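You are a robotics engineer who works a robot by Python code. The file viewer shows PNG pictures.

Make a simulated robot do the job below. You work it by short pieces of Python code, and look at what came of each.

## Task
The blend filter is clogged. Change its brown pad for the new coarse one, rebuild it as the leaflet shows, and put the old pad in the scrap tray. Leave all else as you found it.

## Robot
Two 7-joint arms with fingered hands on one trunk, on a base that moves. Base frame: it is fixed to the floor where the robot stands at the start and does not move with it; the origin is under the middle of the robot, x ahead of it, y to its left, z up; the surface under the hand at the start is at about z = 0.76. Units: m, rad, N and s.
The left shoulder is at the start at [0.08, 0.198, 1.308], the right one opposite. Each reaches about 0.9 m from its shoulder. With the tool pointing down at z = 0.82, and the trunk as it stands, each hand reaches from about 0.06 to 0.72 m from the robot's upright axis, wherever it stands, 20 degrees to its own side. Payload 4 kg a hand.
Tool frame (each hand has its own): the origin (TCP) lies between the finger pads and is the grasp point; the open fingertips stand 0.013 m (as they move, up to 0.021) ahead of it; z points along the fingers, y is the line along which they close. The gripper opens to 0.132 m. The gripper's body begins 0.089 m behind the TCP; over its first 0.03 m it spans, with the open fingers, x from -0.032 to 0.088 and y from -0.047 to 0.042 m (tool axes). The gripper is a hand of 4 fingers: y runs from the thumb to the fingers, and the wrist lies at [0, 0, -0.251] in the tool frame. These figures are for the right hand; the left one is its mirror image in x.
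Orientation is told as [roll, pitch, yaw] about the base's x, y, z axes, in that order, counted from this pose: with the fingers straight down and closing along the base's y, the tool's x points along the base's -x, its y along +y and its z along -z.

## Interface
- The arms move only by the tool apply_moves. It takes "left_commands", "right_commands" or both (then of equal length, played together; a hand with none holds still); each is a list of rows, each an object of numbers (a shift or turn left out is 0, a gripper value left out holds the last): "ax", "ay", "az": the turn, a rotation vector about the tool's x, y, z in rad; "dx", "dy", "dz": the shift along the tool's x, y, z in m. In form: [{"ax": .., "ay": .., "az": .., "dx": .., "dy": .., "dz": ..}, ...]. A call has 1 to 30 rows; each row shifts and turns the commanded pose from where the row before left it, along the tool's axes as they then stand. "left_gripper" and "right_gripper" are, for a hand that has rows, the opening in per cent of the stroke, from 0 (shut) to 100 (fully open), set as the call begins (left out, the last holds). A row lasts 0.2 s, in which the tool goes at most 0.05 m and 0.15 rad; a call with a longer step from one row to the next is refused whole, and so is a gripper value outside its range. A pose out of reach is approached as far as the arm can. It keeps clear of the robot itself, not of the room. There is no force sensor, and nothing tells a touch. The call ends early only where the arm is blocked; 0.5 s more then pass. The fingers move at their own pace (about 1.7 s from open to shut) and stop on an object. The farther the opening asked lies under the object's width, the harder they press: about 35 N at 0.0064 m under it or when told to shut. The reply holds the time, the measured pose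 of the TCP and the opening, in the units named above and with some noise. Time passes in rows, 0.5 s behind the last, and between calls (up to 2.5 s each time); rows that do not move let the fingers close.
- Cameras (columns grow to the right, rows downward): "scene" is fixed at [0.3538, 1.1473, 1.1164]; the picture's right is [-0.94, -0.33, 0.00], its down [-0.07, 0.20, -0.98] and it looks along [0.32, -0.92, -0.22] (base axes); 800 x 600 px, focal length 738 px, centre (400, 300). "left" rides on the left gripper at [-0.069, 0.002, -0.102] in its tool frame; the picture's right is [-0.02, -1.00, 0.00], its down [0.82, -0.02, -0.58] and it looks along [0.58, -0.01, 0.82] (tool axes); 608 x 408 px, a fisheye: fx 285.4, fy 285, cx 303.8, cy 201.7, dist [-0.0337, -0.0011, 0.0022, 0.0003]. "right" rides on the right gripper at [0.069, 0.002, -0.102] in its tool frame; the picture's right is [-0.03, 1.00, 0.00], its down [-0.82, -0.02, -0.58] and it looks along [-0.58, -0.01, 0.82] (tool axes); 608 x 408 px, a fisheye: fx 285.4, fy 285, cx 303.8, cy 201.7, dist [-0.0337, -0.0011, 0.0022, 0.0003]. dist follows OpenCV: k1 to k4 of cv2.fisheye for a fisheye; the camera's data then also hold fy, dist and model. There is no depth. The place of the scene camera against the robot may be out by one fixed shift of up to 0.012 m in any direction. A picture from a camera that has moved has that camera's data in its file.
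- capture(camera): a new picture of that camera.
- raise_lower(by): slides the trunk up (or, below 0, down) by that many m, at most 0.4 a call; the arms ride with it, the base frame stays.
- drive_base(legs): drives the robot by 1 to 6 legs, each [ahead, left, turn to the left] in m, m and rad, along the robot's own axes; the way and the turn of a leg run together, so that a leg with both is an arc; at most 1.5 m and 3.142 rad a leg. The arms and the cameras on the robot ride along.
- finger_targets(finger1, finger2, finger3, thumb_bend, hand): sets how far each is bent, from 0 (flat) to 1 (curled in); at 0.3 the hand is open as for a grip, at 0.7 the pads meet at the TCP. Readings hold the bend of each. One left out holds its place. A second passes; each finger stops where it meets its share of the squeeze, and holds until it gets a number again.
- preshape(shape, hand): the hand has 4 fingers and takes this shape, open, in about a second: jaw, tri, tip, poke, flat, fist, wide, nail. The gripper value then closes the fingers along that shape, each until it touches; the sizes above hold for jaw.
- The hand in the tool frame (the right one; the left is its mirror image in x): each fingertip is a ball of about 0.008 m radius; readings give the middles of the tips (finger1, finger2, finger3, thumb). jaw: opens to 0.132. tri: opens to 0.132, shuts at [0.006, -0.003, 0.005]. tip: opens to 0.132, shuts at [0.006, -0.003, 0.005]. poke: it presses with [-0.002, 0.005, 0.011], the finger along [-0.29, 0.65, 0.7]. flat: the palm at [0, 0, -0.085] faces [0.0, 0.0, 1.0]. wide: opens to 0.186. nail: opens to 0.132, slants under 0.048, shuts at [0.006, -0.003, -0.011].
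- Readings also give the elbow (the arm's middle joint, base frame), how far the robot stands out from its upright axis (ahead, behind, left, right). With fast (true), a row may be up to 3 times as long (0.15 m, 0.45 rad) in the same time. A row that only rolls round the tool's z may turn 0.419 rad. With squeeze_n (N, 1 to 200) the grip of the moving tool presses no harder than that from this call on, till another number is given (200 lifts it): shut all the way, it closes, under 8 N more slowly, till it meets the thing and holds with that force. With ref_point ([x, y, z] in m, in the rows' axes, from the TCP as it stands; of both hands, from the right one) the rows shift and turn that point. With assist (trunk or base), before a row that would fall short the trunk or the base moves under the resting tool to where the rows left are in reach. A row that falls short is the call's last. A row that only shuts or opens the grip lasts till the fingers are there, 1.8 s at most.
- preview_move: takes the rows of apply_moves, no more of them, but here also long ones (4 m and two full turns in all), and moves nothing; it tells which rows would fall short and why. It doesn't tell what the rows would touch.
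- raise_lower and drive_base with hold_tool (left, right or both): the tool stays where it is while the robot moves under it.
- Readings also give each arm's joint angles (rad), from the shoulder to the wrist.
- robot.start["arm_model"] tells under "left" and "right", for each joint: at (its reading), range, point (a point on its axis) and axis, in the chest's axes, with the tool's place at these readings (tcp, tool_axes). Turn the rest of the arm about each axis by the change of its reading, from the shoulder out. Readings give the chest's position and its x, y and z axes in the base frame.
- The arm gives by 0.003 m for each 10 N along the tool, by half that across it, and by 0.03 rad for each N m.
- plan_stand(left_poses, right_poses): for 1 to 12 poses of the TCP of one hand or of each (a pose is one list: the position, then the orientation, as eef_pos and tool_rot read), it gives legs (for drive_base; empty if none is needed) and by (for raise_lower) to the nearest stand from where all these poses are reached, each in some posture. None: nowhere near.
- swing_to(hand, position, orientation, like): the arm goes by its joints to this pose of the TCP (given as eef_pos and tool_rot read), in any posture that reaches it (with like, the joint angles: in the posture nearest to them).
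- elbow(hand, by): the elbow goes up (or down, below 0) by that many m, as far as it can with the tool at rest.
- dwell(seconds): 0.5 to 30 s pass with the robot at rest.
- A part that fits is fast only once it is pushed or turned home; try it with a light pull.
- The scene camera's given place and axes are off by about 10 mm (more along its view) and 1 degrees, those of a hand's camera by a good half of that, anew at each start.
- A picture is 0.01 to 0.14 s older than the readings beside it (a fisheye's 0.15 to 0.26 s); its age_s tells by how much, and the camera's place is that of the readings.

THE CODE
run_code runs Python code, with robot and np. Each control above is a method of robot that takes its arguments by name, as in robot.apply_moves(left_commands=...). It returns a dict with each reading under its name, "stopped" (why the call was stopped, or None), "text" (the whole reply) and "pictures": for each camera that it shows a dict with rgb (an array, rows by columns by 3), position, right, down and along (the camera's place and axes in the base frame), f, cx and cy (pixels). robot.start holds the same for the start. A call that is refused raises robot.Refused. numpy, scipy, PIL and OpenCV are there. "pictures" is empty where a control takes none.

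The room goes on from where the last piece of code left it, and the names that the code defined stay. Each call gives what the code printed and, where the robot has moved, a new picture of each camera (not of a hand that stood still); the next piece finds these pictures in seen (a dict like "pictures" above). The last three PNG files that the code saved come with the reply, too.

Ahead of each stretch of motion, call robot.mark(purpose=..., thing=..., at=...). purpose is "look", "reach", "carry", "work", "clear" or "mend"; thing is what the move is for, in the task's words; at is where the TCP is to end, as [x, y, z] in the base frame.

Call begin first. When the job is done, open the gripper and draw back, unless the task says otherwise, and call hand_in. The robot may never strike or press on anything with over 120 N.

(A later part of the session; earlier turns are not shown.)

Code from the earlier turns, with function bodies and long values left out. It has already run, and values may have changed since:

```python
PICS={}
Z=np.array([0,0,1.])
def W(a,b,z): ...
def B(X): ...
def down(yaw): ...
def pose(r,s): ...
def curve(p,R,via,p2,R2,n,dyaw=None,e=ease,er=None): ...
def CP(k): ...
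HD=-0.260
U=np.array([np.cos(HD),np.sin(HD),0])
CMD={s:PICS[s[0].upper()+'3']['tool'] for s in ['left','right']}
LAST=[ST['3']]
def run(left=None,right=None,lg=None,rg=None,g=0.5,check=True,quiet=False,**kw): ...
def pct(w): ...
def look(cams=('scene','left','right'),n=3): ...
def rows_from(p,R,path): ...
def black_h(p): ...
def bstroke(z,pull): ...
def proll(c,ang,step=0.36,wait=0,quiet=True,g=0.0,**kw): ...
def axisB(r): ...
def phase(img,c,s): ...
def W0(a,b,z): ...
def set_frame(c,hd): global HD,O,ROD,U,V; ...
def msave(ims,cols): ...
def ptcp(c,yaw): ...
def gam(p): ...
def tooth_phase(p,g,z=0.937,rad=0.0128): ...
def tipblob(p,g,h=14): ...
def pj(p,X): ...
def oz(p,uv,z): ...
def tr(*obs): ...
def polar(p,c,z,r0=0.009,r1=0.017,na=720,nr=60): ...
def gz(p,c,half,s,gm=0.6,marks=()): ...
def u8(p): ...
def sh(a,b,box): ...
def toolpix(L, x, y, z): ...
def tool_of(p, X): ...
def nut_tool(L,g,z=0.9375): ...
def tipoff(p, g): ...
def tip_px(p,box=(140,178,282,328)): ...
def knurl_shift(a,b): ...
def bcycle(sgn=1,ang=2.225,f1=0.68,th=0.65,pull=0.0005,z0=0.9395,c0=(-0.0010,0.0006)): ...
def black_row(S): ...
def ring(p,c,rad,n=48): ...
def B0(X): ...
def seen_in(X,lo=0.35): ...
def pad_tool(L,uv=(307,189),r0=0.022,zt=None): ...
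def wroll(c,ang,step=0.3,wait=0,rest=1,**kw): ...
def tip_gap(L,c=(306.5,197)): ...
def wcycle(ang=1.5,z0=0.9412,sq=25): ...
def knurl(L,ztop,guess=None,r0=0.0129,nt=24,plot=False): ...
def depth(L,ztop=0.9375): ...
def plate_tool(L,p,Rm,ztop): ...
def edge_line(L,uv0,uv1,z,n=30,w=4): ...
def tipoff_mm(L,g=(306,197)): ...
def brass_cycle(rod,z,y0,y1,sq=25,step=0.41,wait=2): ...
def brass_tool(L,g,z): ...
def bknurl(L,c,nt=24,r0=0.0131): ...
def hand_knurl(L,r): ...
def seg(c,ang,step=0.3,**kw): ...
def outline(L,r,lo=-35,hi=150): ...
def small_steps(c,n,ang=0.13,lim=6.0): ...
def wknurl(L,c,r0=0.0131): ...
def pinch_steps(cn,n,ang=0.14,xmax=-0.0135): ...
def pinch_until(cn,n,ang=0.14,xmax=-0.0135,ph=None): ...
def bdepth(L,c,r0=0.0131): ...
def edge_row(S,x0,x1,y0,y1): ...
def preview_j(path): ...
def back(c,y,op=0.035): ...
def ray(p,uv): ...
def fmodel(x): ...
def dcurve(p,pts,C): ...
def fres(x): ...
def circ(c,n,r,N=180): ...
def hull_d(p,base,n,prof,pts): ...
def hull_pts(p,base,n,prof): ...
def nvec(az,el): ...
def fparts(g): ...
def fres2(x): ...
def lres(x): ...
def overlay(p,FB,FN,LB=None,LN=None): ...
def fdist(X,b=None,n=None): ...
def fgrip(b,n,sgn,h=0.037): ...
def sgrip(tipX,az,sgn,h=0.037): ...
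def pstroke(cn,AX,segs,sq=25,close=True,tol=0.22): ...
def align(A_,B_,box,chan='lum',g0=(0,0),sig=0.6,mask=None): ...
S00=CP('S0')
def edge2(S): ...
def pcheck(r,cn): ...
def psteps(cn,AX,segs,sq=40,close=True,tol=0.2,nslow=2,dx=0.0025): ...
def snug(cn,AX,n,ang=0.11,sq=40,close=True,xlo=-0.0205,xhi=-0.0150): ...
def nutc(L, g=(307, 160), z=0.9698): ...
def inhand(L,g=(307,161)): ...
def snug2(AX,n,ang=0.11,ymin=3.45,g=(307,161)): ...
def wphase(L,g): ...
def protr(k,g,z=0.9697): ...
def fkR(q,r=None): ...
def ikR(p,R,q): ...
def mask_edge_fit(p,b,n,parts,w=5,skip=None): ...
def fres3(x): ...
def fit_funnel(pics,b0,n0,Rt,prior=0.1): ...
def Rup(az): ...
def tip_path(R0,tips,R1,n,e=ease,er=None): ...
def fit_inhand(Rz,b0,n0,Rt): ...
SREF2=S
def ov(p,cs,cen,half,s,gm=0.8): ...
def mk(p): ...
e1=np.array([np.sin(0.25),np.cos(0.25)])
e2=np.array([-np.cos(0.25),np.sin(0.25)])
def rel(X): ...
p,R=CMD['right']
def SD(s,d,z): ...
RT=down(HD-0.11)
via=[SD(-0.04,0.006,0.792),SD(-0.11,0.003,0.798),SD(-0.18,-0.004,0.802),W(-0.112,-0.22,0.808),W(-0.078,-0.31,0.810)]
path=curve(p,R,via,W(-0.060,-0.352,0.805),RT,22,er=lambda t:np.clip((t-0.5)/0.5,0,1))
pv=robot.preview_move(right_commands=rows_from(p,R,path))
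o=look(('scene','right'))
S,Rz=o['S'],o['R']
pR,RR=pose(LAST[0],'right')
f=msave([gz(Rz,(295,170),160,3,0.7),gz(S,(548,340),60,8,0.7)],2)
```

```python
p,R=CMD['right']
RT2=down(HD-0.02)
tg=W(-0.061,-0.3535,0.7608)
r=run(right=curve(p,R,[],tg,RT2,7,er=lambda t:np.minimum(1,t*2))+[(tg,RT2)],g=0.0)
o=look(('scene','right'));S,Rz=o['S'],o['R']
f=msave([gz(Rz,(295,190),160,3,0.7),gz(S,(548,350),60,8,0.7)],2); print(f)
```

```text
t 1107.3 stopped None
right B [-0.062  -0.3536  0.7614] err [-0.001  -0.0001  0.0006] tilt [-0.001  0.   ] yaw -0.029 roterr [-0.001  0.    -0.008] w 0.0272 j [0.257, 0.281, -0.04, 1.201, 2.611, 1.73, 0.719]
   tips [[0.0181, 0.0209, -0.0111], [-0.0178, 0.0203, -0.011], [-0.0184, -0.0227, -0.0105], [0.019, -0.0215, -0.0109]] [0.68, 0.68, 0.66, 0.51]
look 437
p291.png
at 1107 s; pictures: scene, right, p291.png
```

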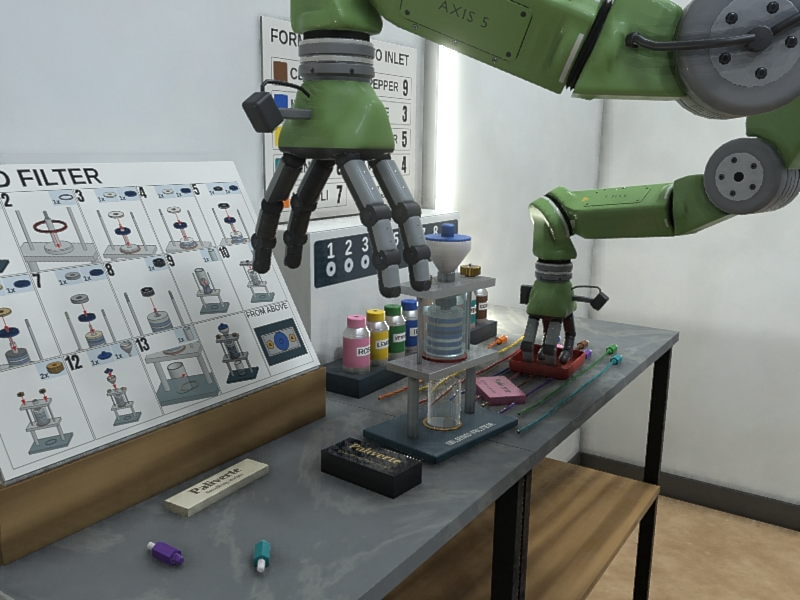

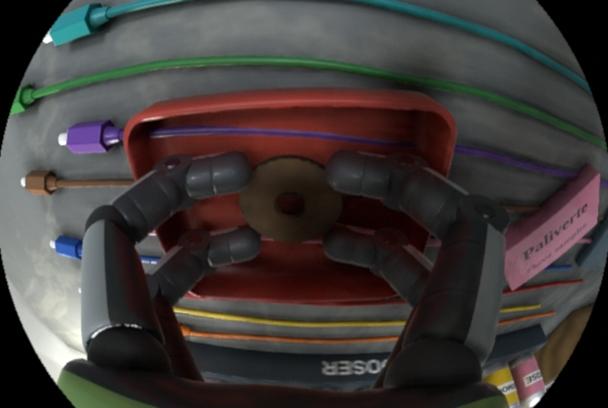

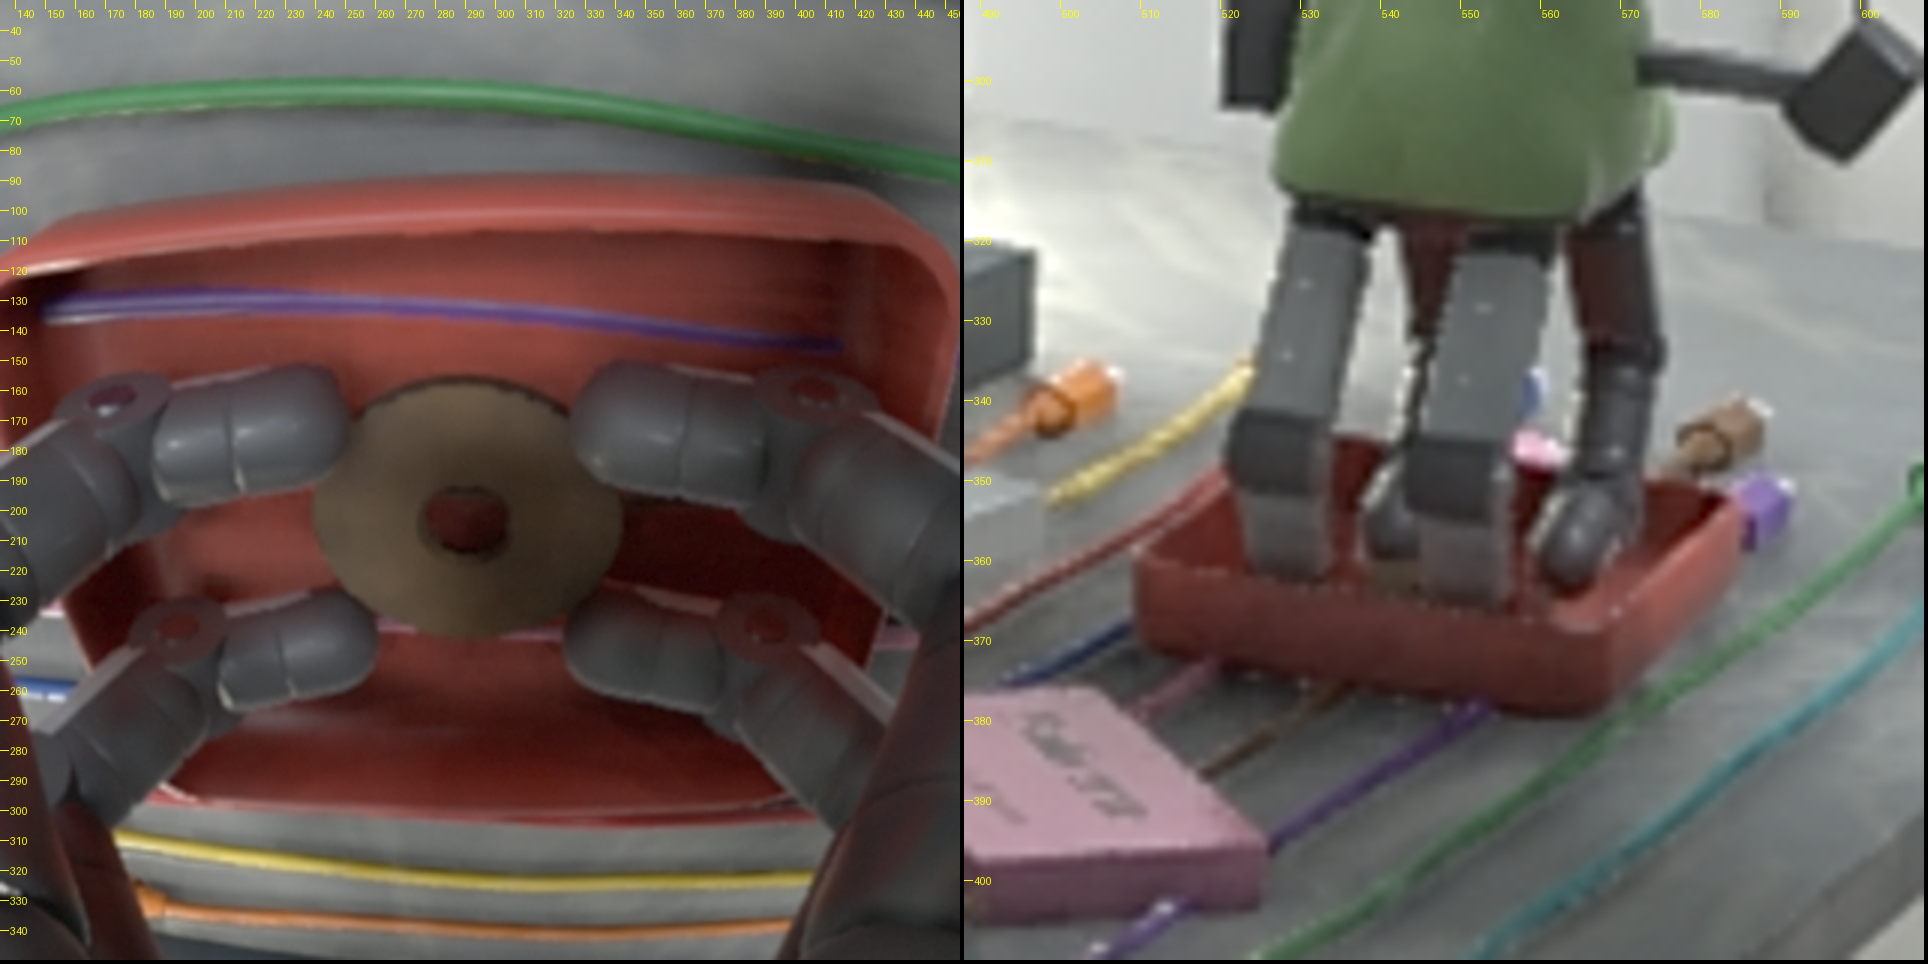

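```python
p,R=CMD['right']
END=W(-0.15,-0.36,0.93)
robot.mark(purpose='clear',thing='old brown pad',at=list(map(float,END)))
path=[(p-0.0008*Z,R),(p-0.0008*Z,R),(p-0.0008*Z,R),(p+0.004*Z,R),(p+0.015*Z,R),(p+0.032*Z,R),(p+0.052*Z,R)]
r=run(right=path,rg=pct(0.035),g=0.0)
p,R=CMD['right']
r=run(right=curve(p,R,[p+0.05*Z-0.02*U],END,R,9)+[(END,R)],rg=100,g=0.0)
o=look();S,L,Rz=o['S'],o['L'],o['R']
print(sh(SREF2,S,(375,355,470,445)))
f=msave([gz(Rz,pj(Rz,W(-0.06,-0.354,0.765)),90,4,0.7),gz(S,(548,355),45,8,0.7)],2); print(f)
```

```text
t 1109.8 stopped None
right B [-0.061  -0.3533  0.8123] err [ 0.      0.0002 -0.0005] tilt [-0.001 -0.002] yaw -0.029 roterr [-0.001 -0.002 -0.009] w 0.0362 j [0.255, 0.206, 0.056, 1.349, 2.499, 1.965, 0.607]
   tips [[0.018, 0.026, -0.0096], [-0.0184, 0.0257, -0.0114], [-0.0179, -0.0272, -0.0103], [0.0193, -0.0253, -0.0095]] [0.64, 0.64, 0.64, 0.49]
t 1112.1 stopped None
right B [-0.1508 -0.3608  0.9283] err [-0.0008 -0.0008 -0.0017] tilt [-0.001  0.   ] yaw -0.029 roterr [-0.001  0.    -0.008] w 0.131 j [0.365, -0.175, 0.435, 1.752, 2.0, 2.693, 0.0]
   tips [[0.0188, 0.0729, 0.0058], [-0.019, 0.0736, 0.0049], [-0.0177, -0.0746, 0.0052], [0.0188, -0.0744, 0.0057]] [0.3, 0.3, 0.3, 0.31]
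look 438
[-0.02 -0.01]
p292.png
at 1112 s; pictures: scene, right, p292.png
```

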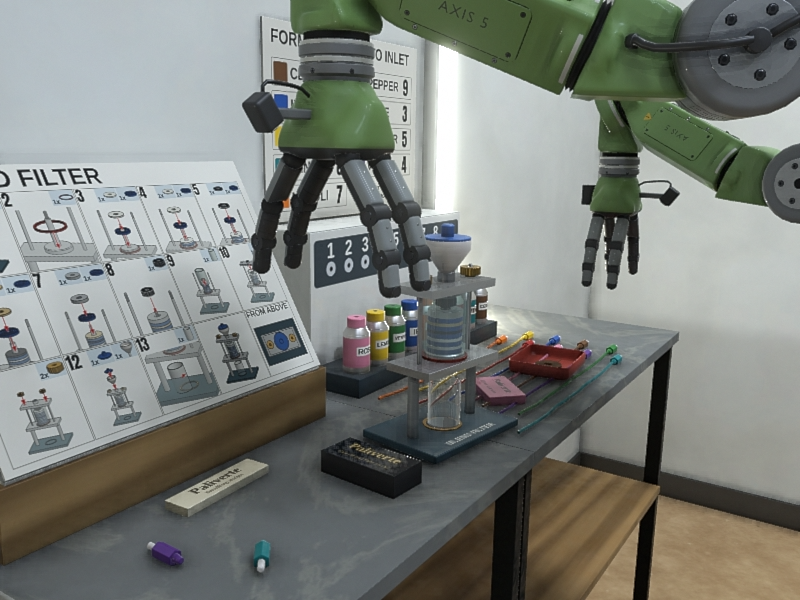

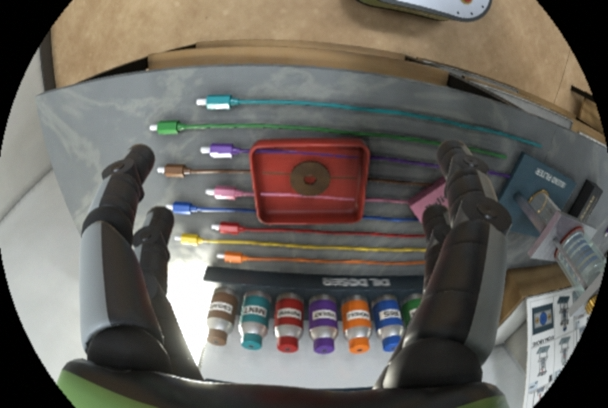

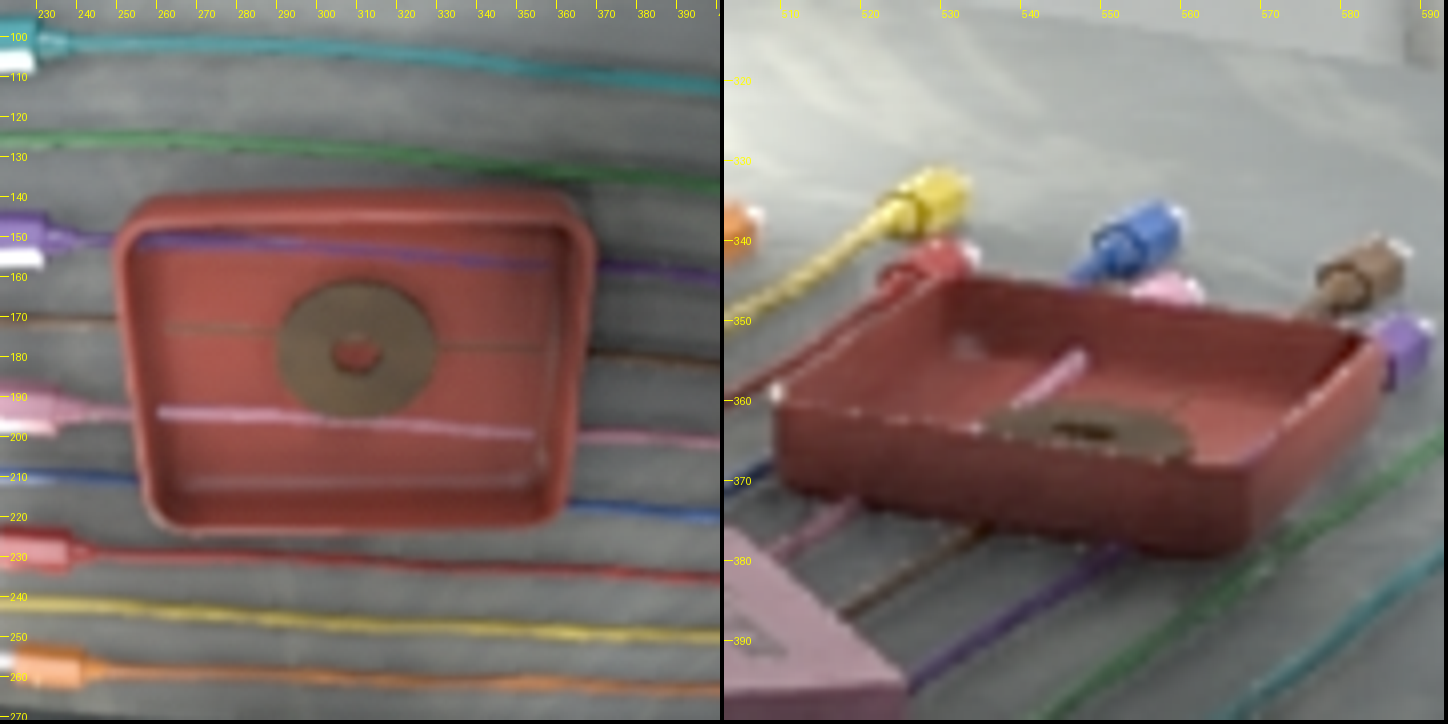

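```python
S=look(('scene',),n=8)['S']
f=msave([gz(S00,(400,420),(300,180),3,0.8),gz(S,(400,420),(300,180),3,0.8)],1); print(f)
f=msave([gz(S00,(440,335),(75,125),5,0.8),gz(S,(447,335),(75,125),5,0.8)],2); print(f)
f=msave([gz(S00,(160,315),(160,160),5,0.9)],1); print(f)
```

```text
look 439
p293.png
p294.png
p295.png
at 1112 s; pictures: p294.png, p295.png
```

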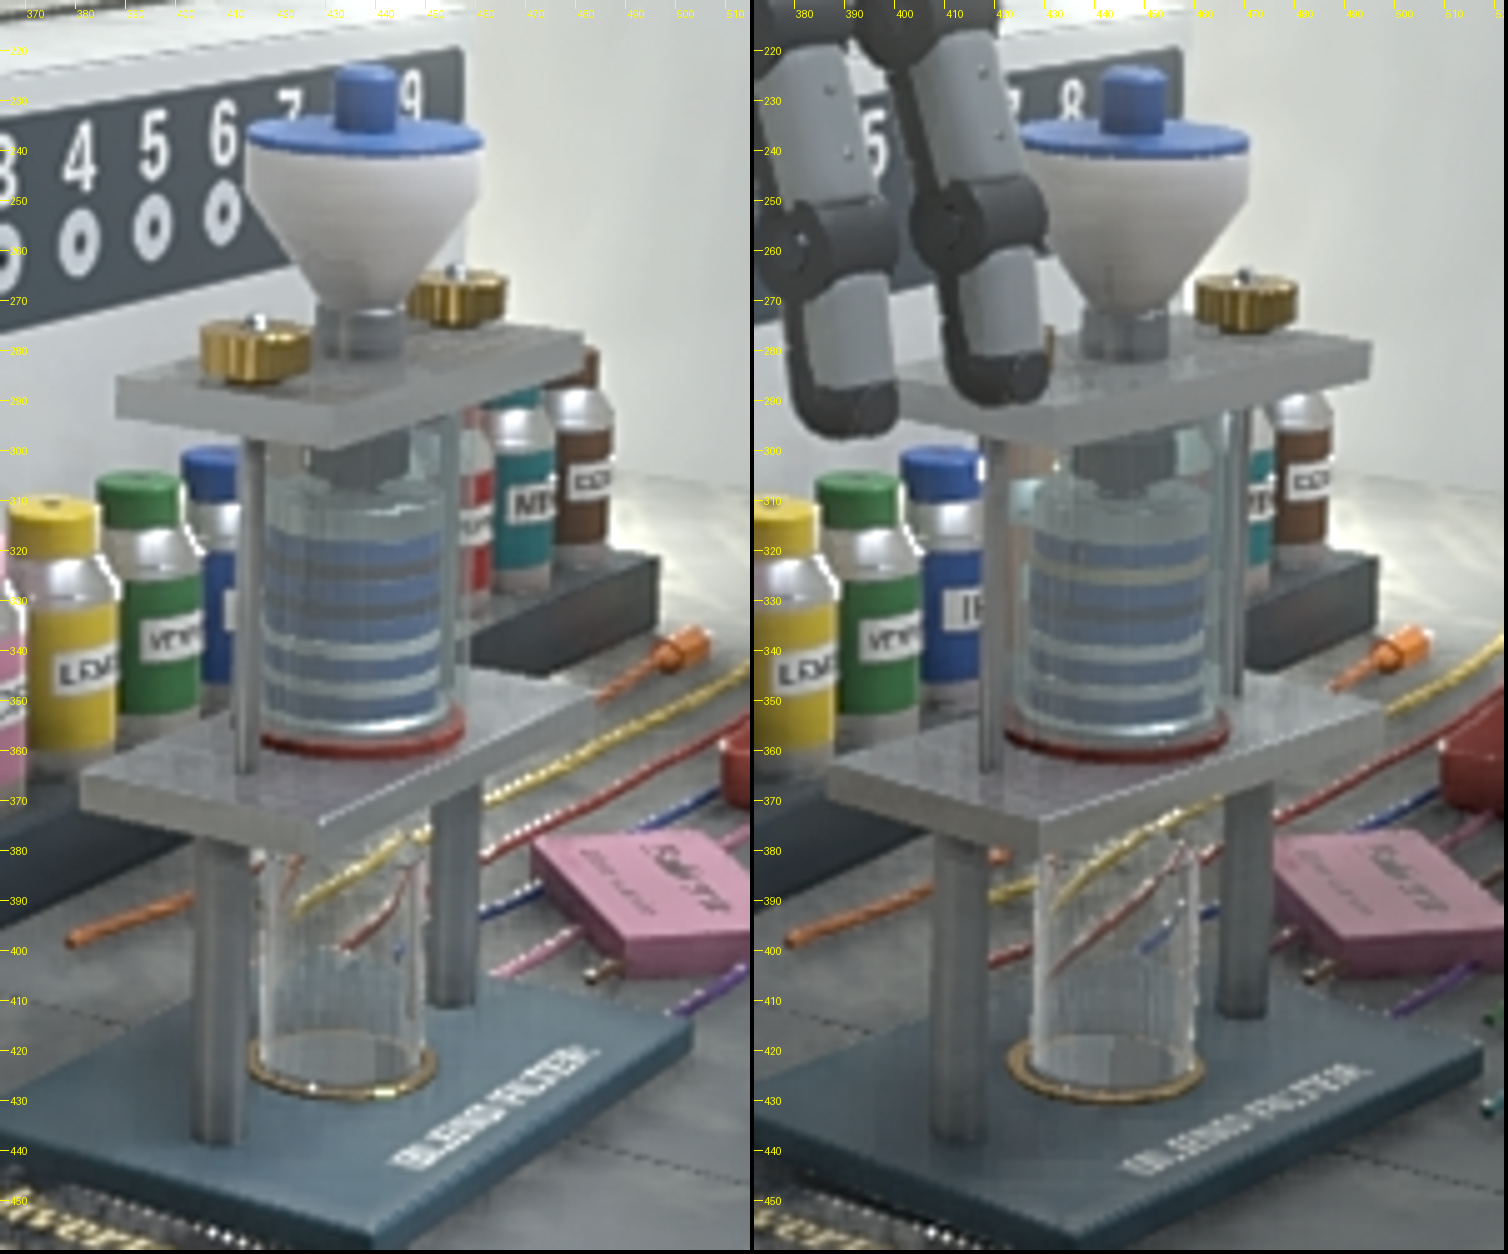

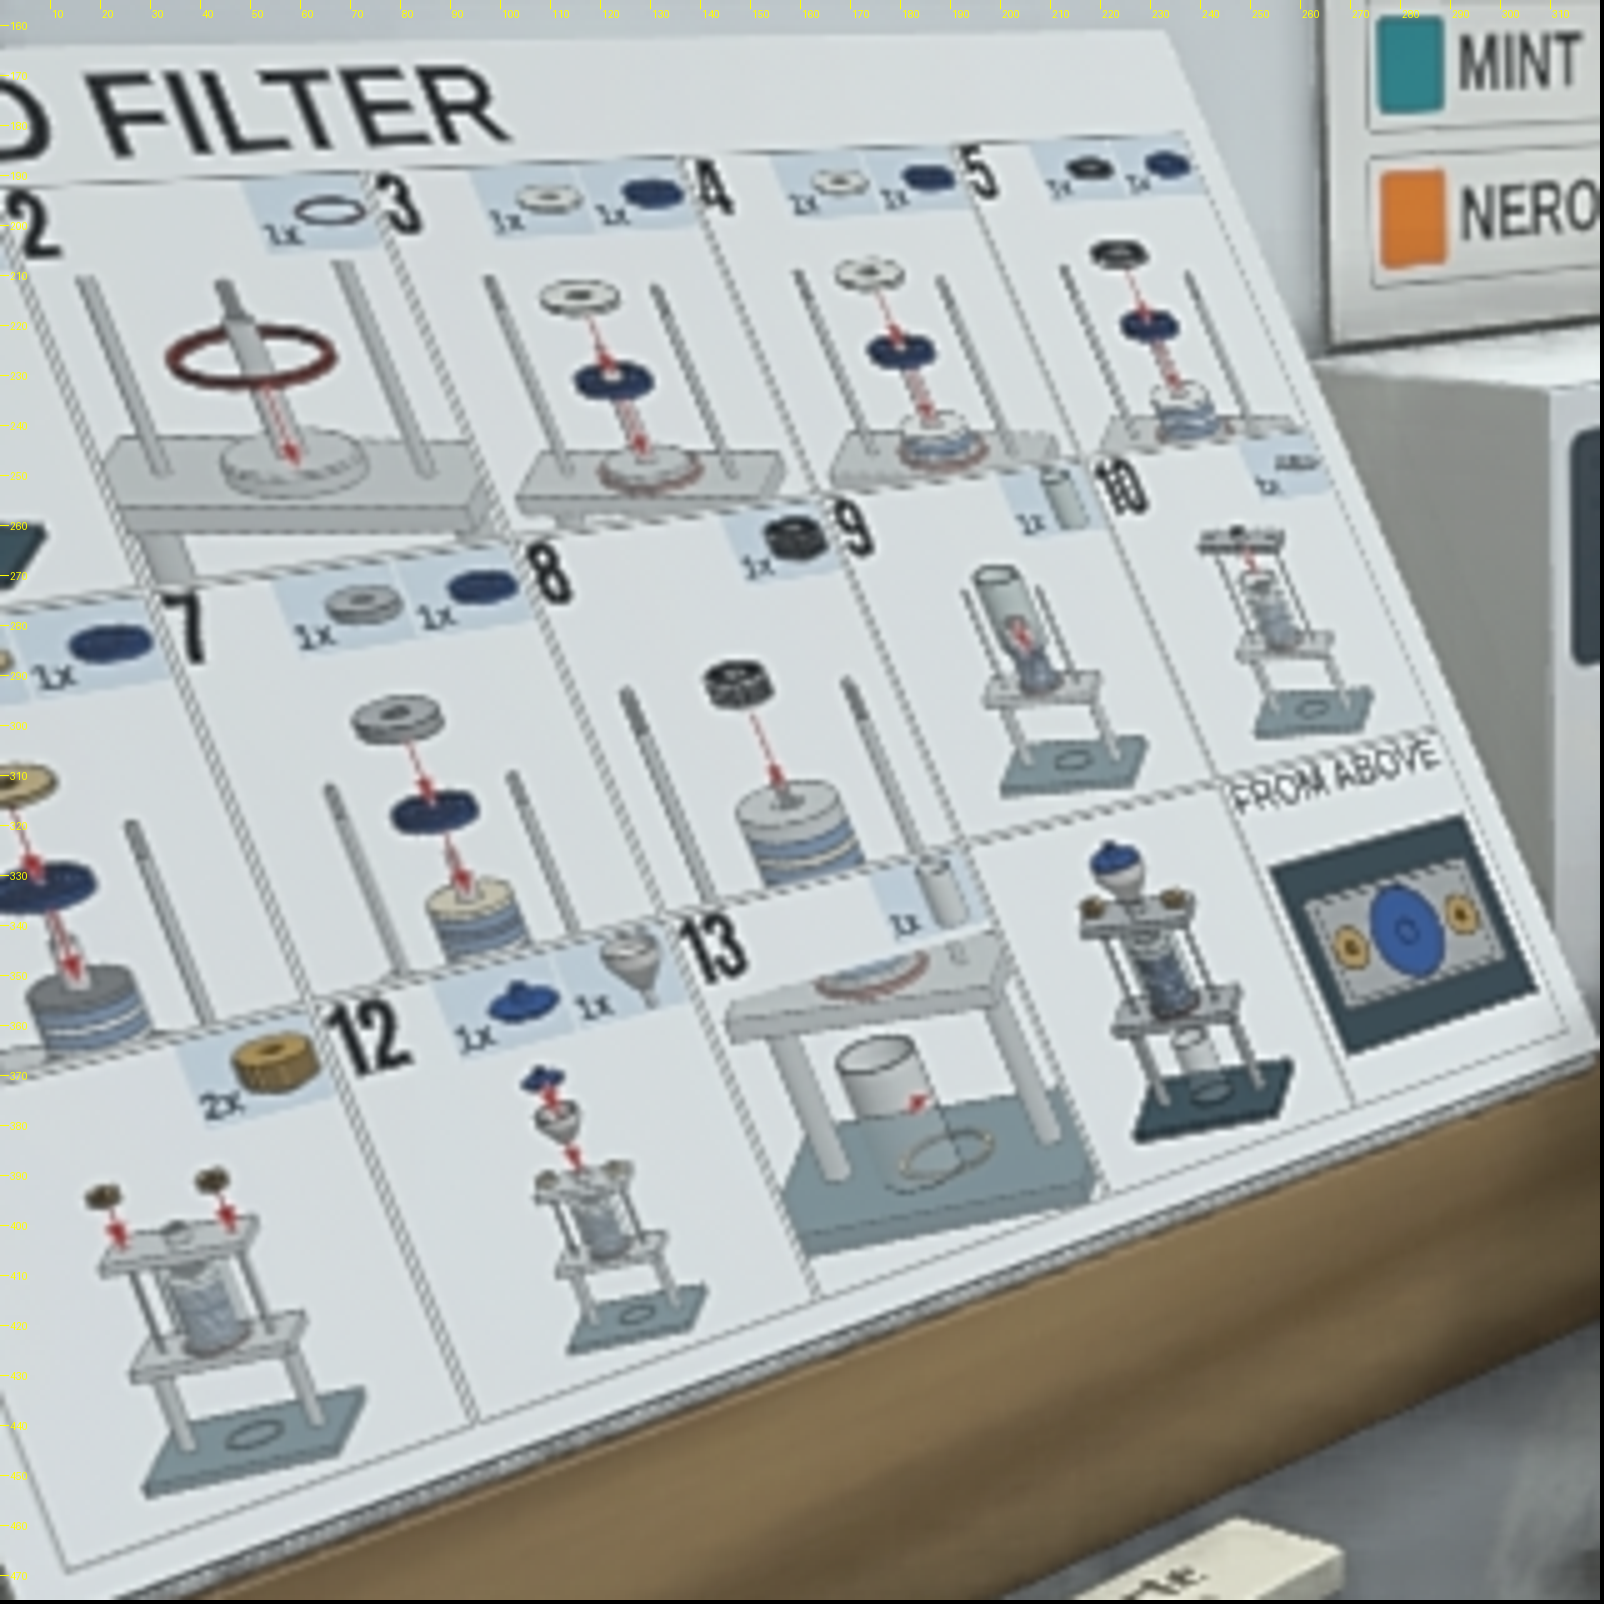

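View /workdir/runs/start0/p293.png

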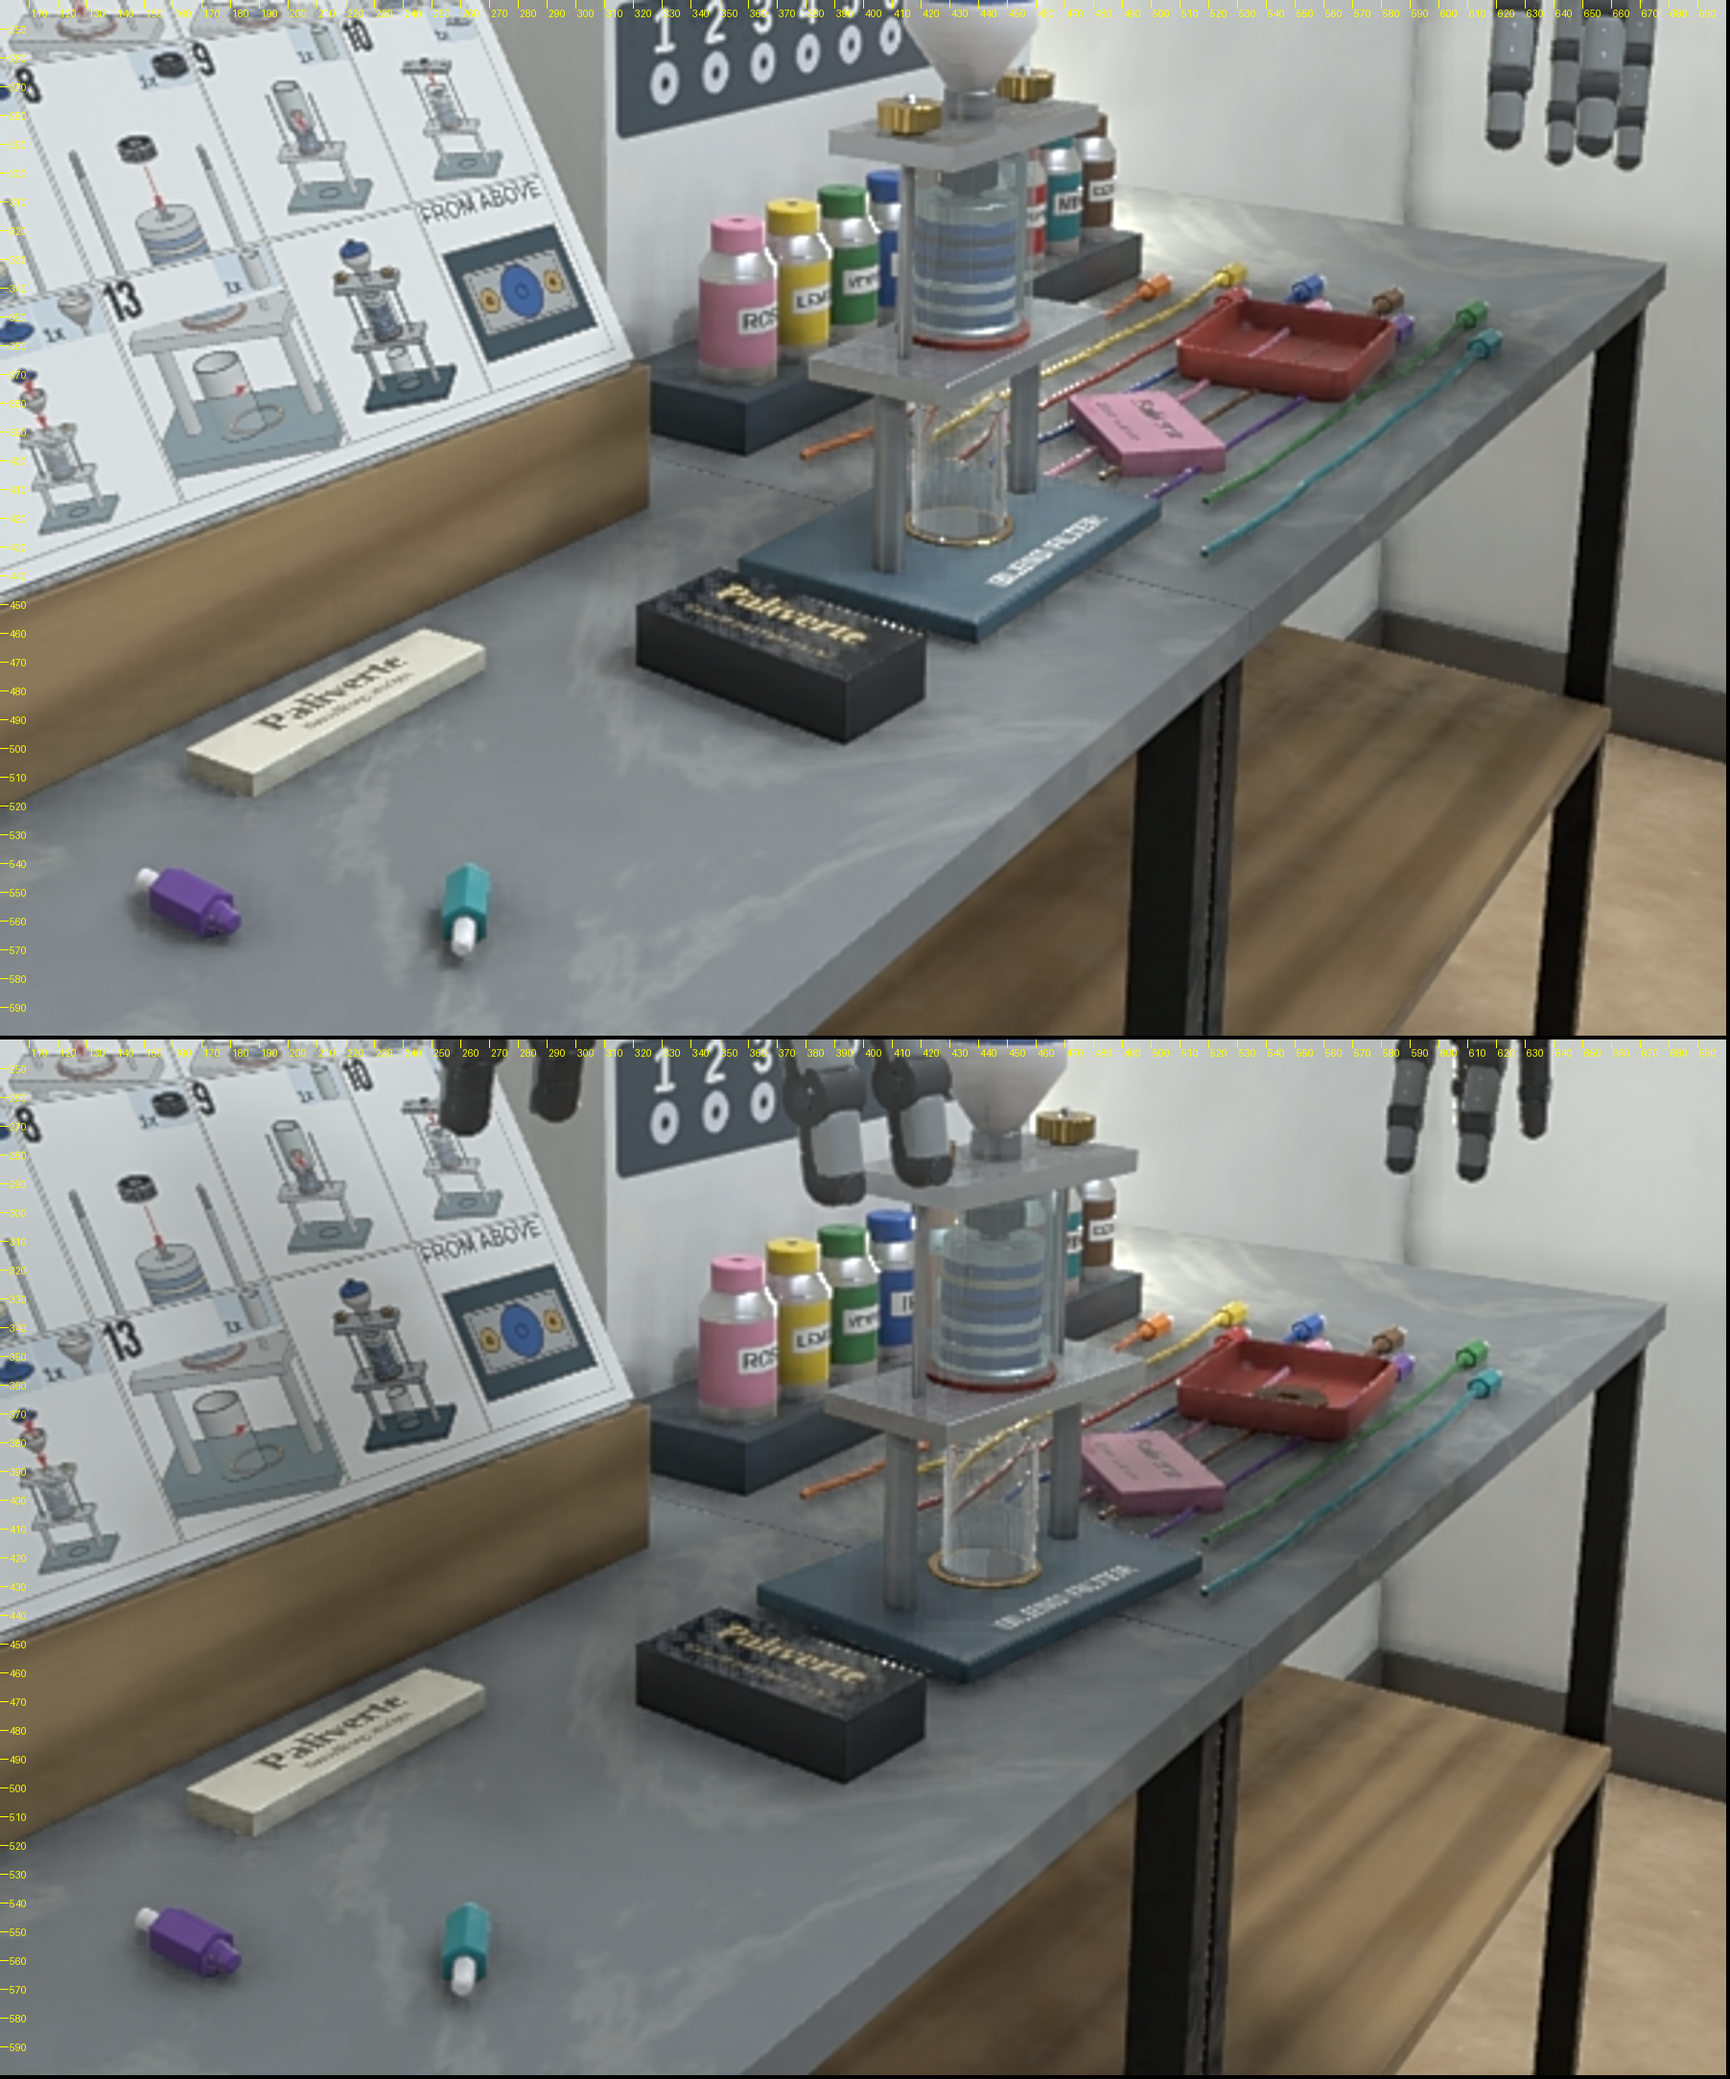

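```python
X=oz(L,(55,190),0.01); print(X)
ims=[]
keys=sorted([k for k in PICS if k[0] in 'LR'],key=lambda k:int(''.join(ch for ch in k if ch.isdigit()) or 0))
for k in keys[:14]:
    try:
        q=CP(k); uv=pj(q,X)
        if 15<uv[0]<593 and 15<uv[1]<393: print(k,uv.round()); ims.append(gz(q,uv,45,3,0.8))
    except Exception as e: pass
ims=ims[:7]+[gz(L,(55,190),45,3,0.8)]
print(msave(ims,4))
```

```text
[-1.11906921  0.56393769  0.01      ]
L0 [235. 302.]
L1 [332. 314.]
L2 [331. 303.]
L7 [436. 290.]
L8 [438. 294.]
p296.png
at 1112 s; pictures: p296.png
```

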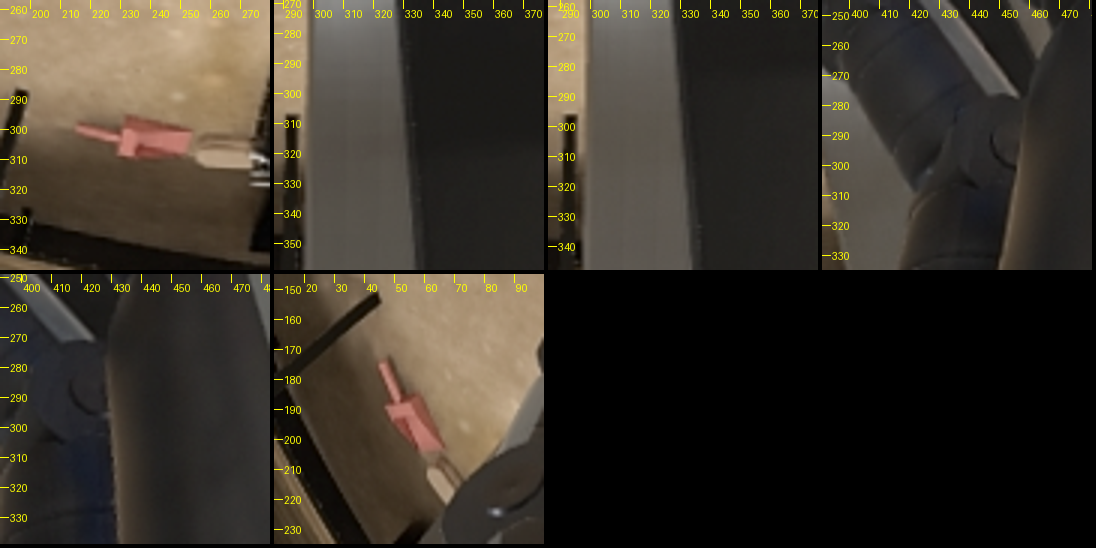

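Request:
hand_in()

```text
Handed in.
```

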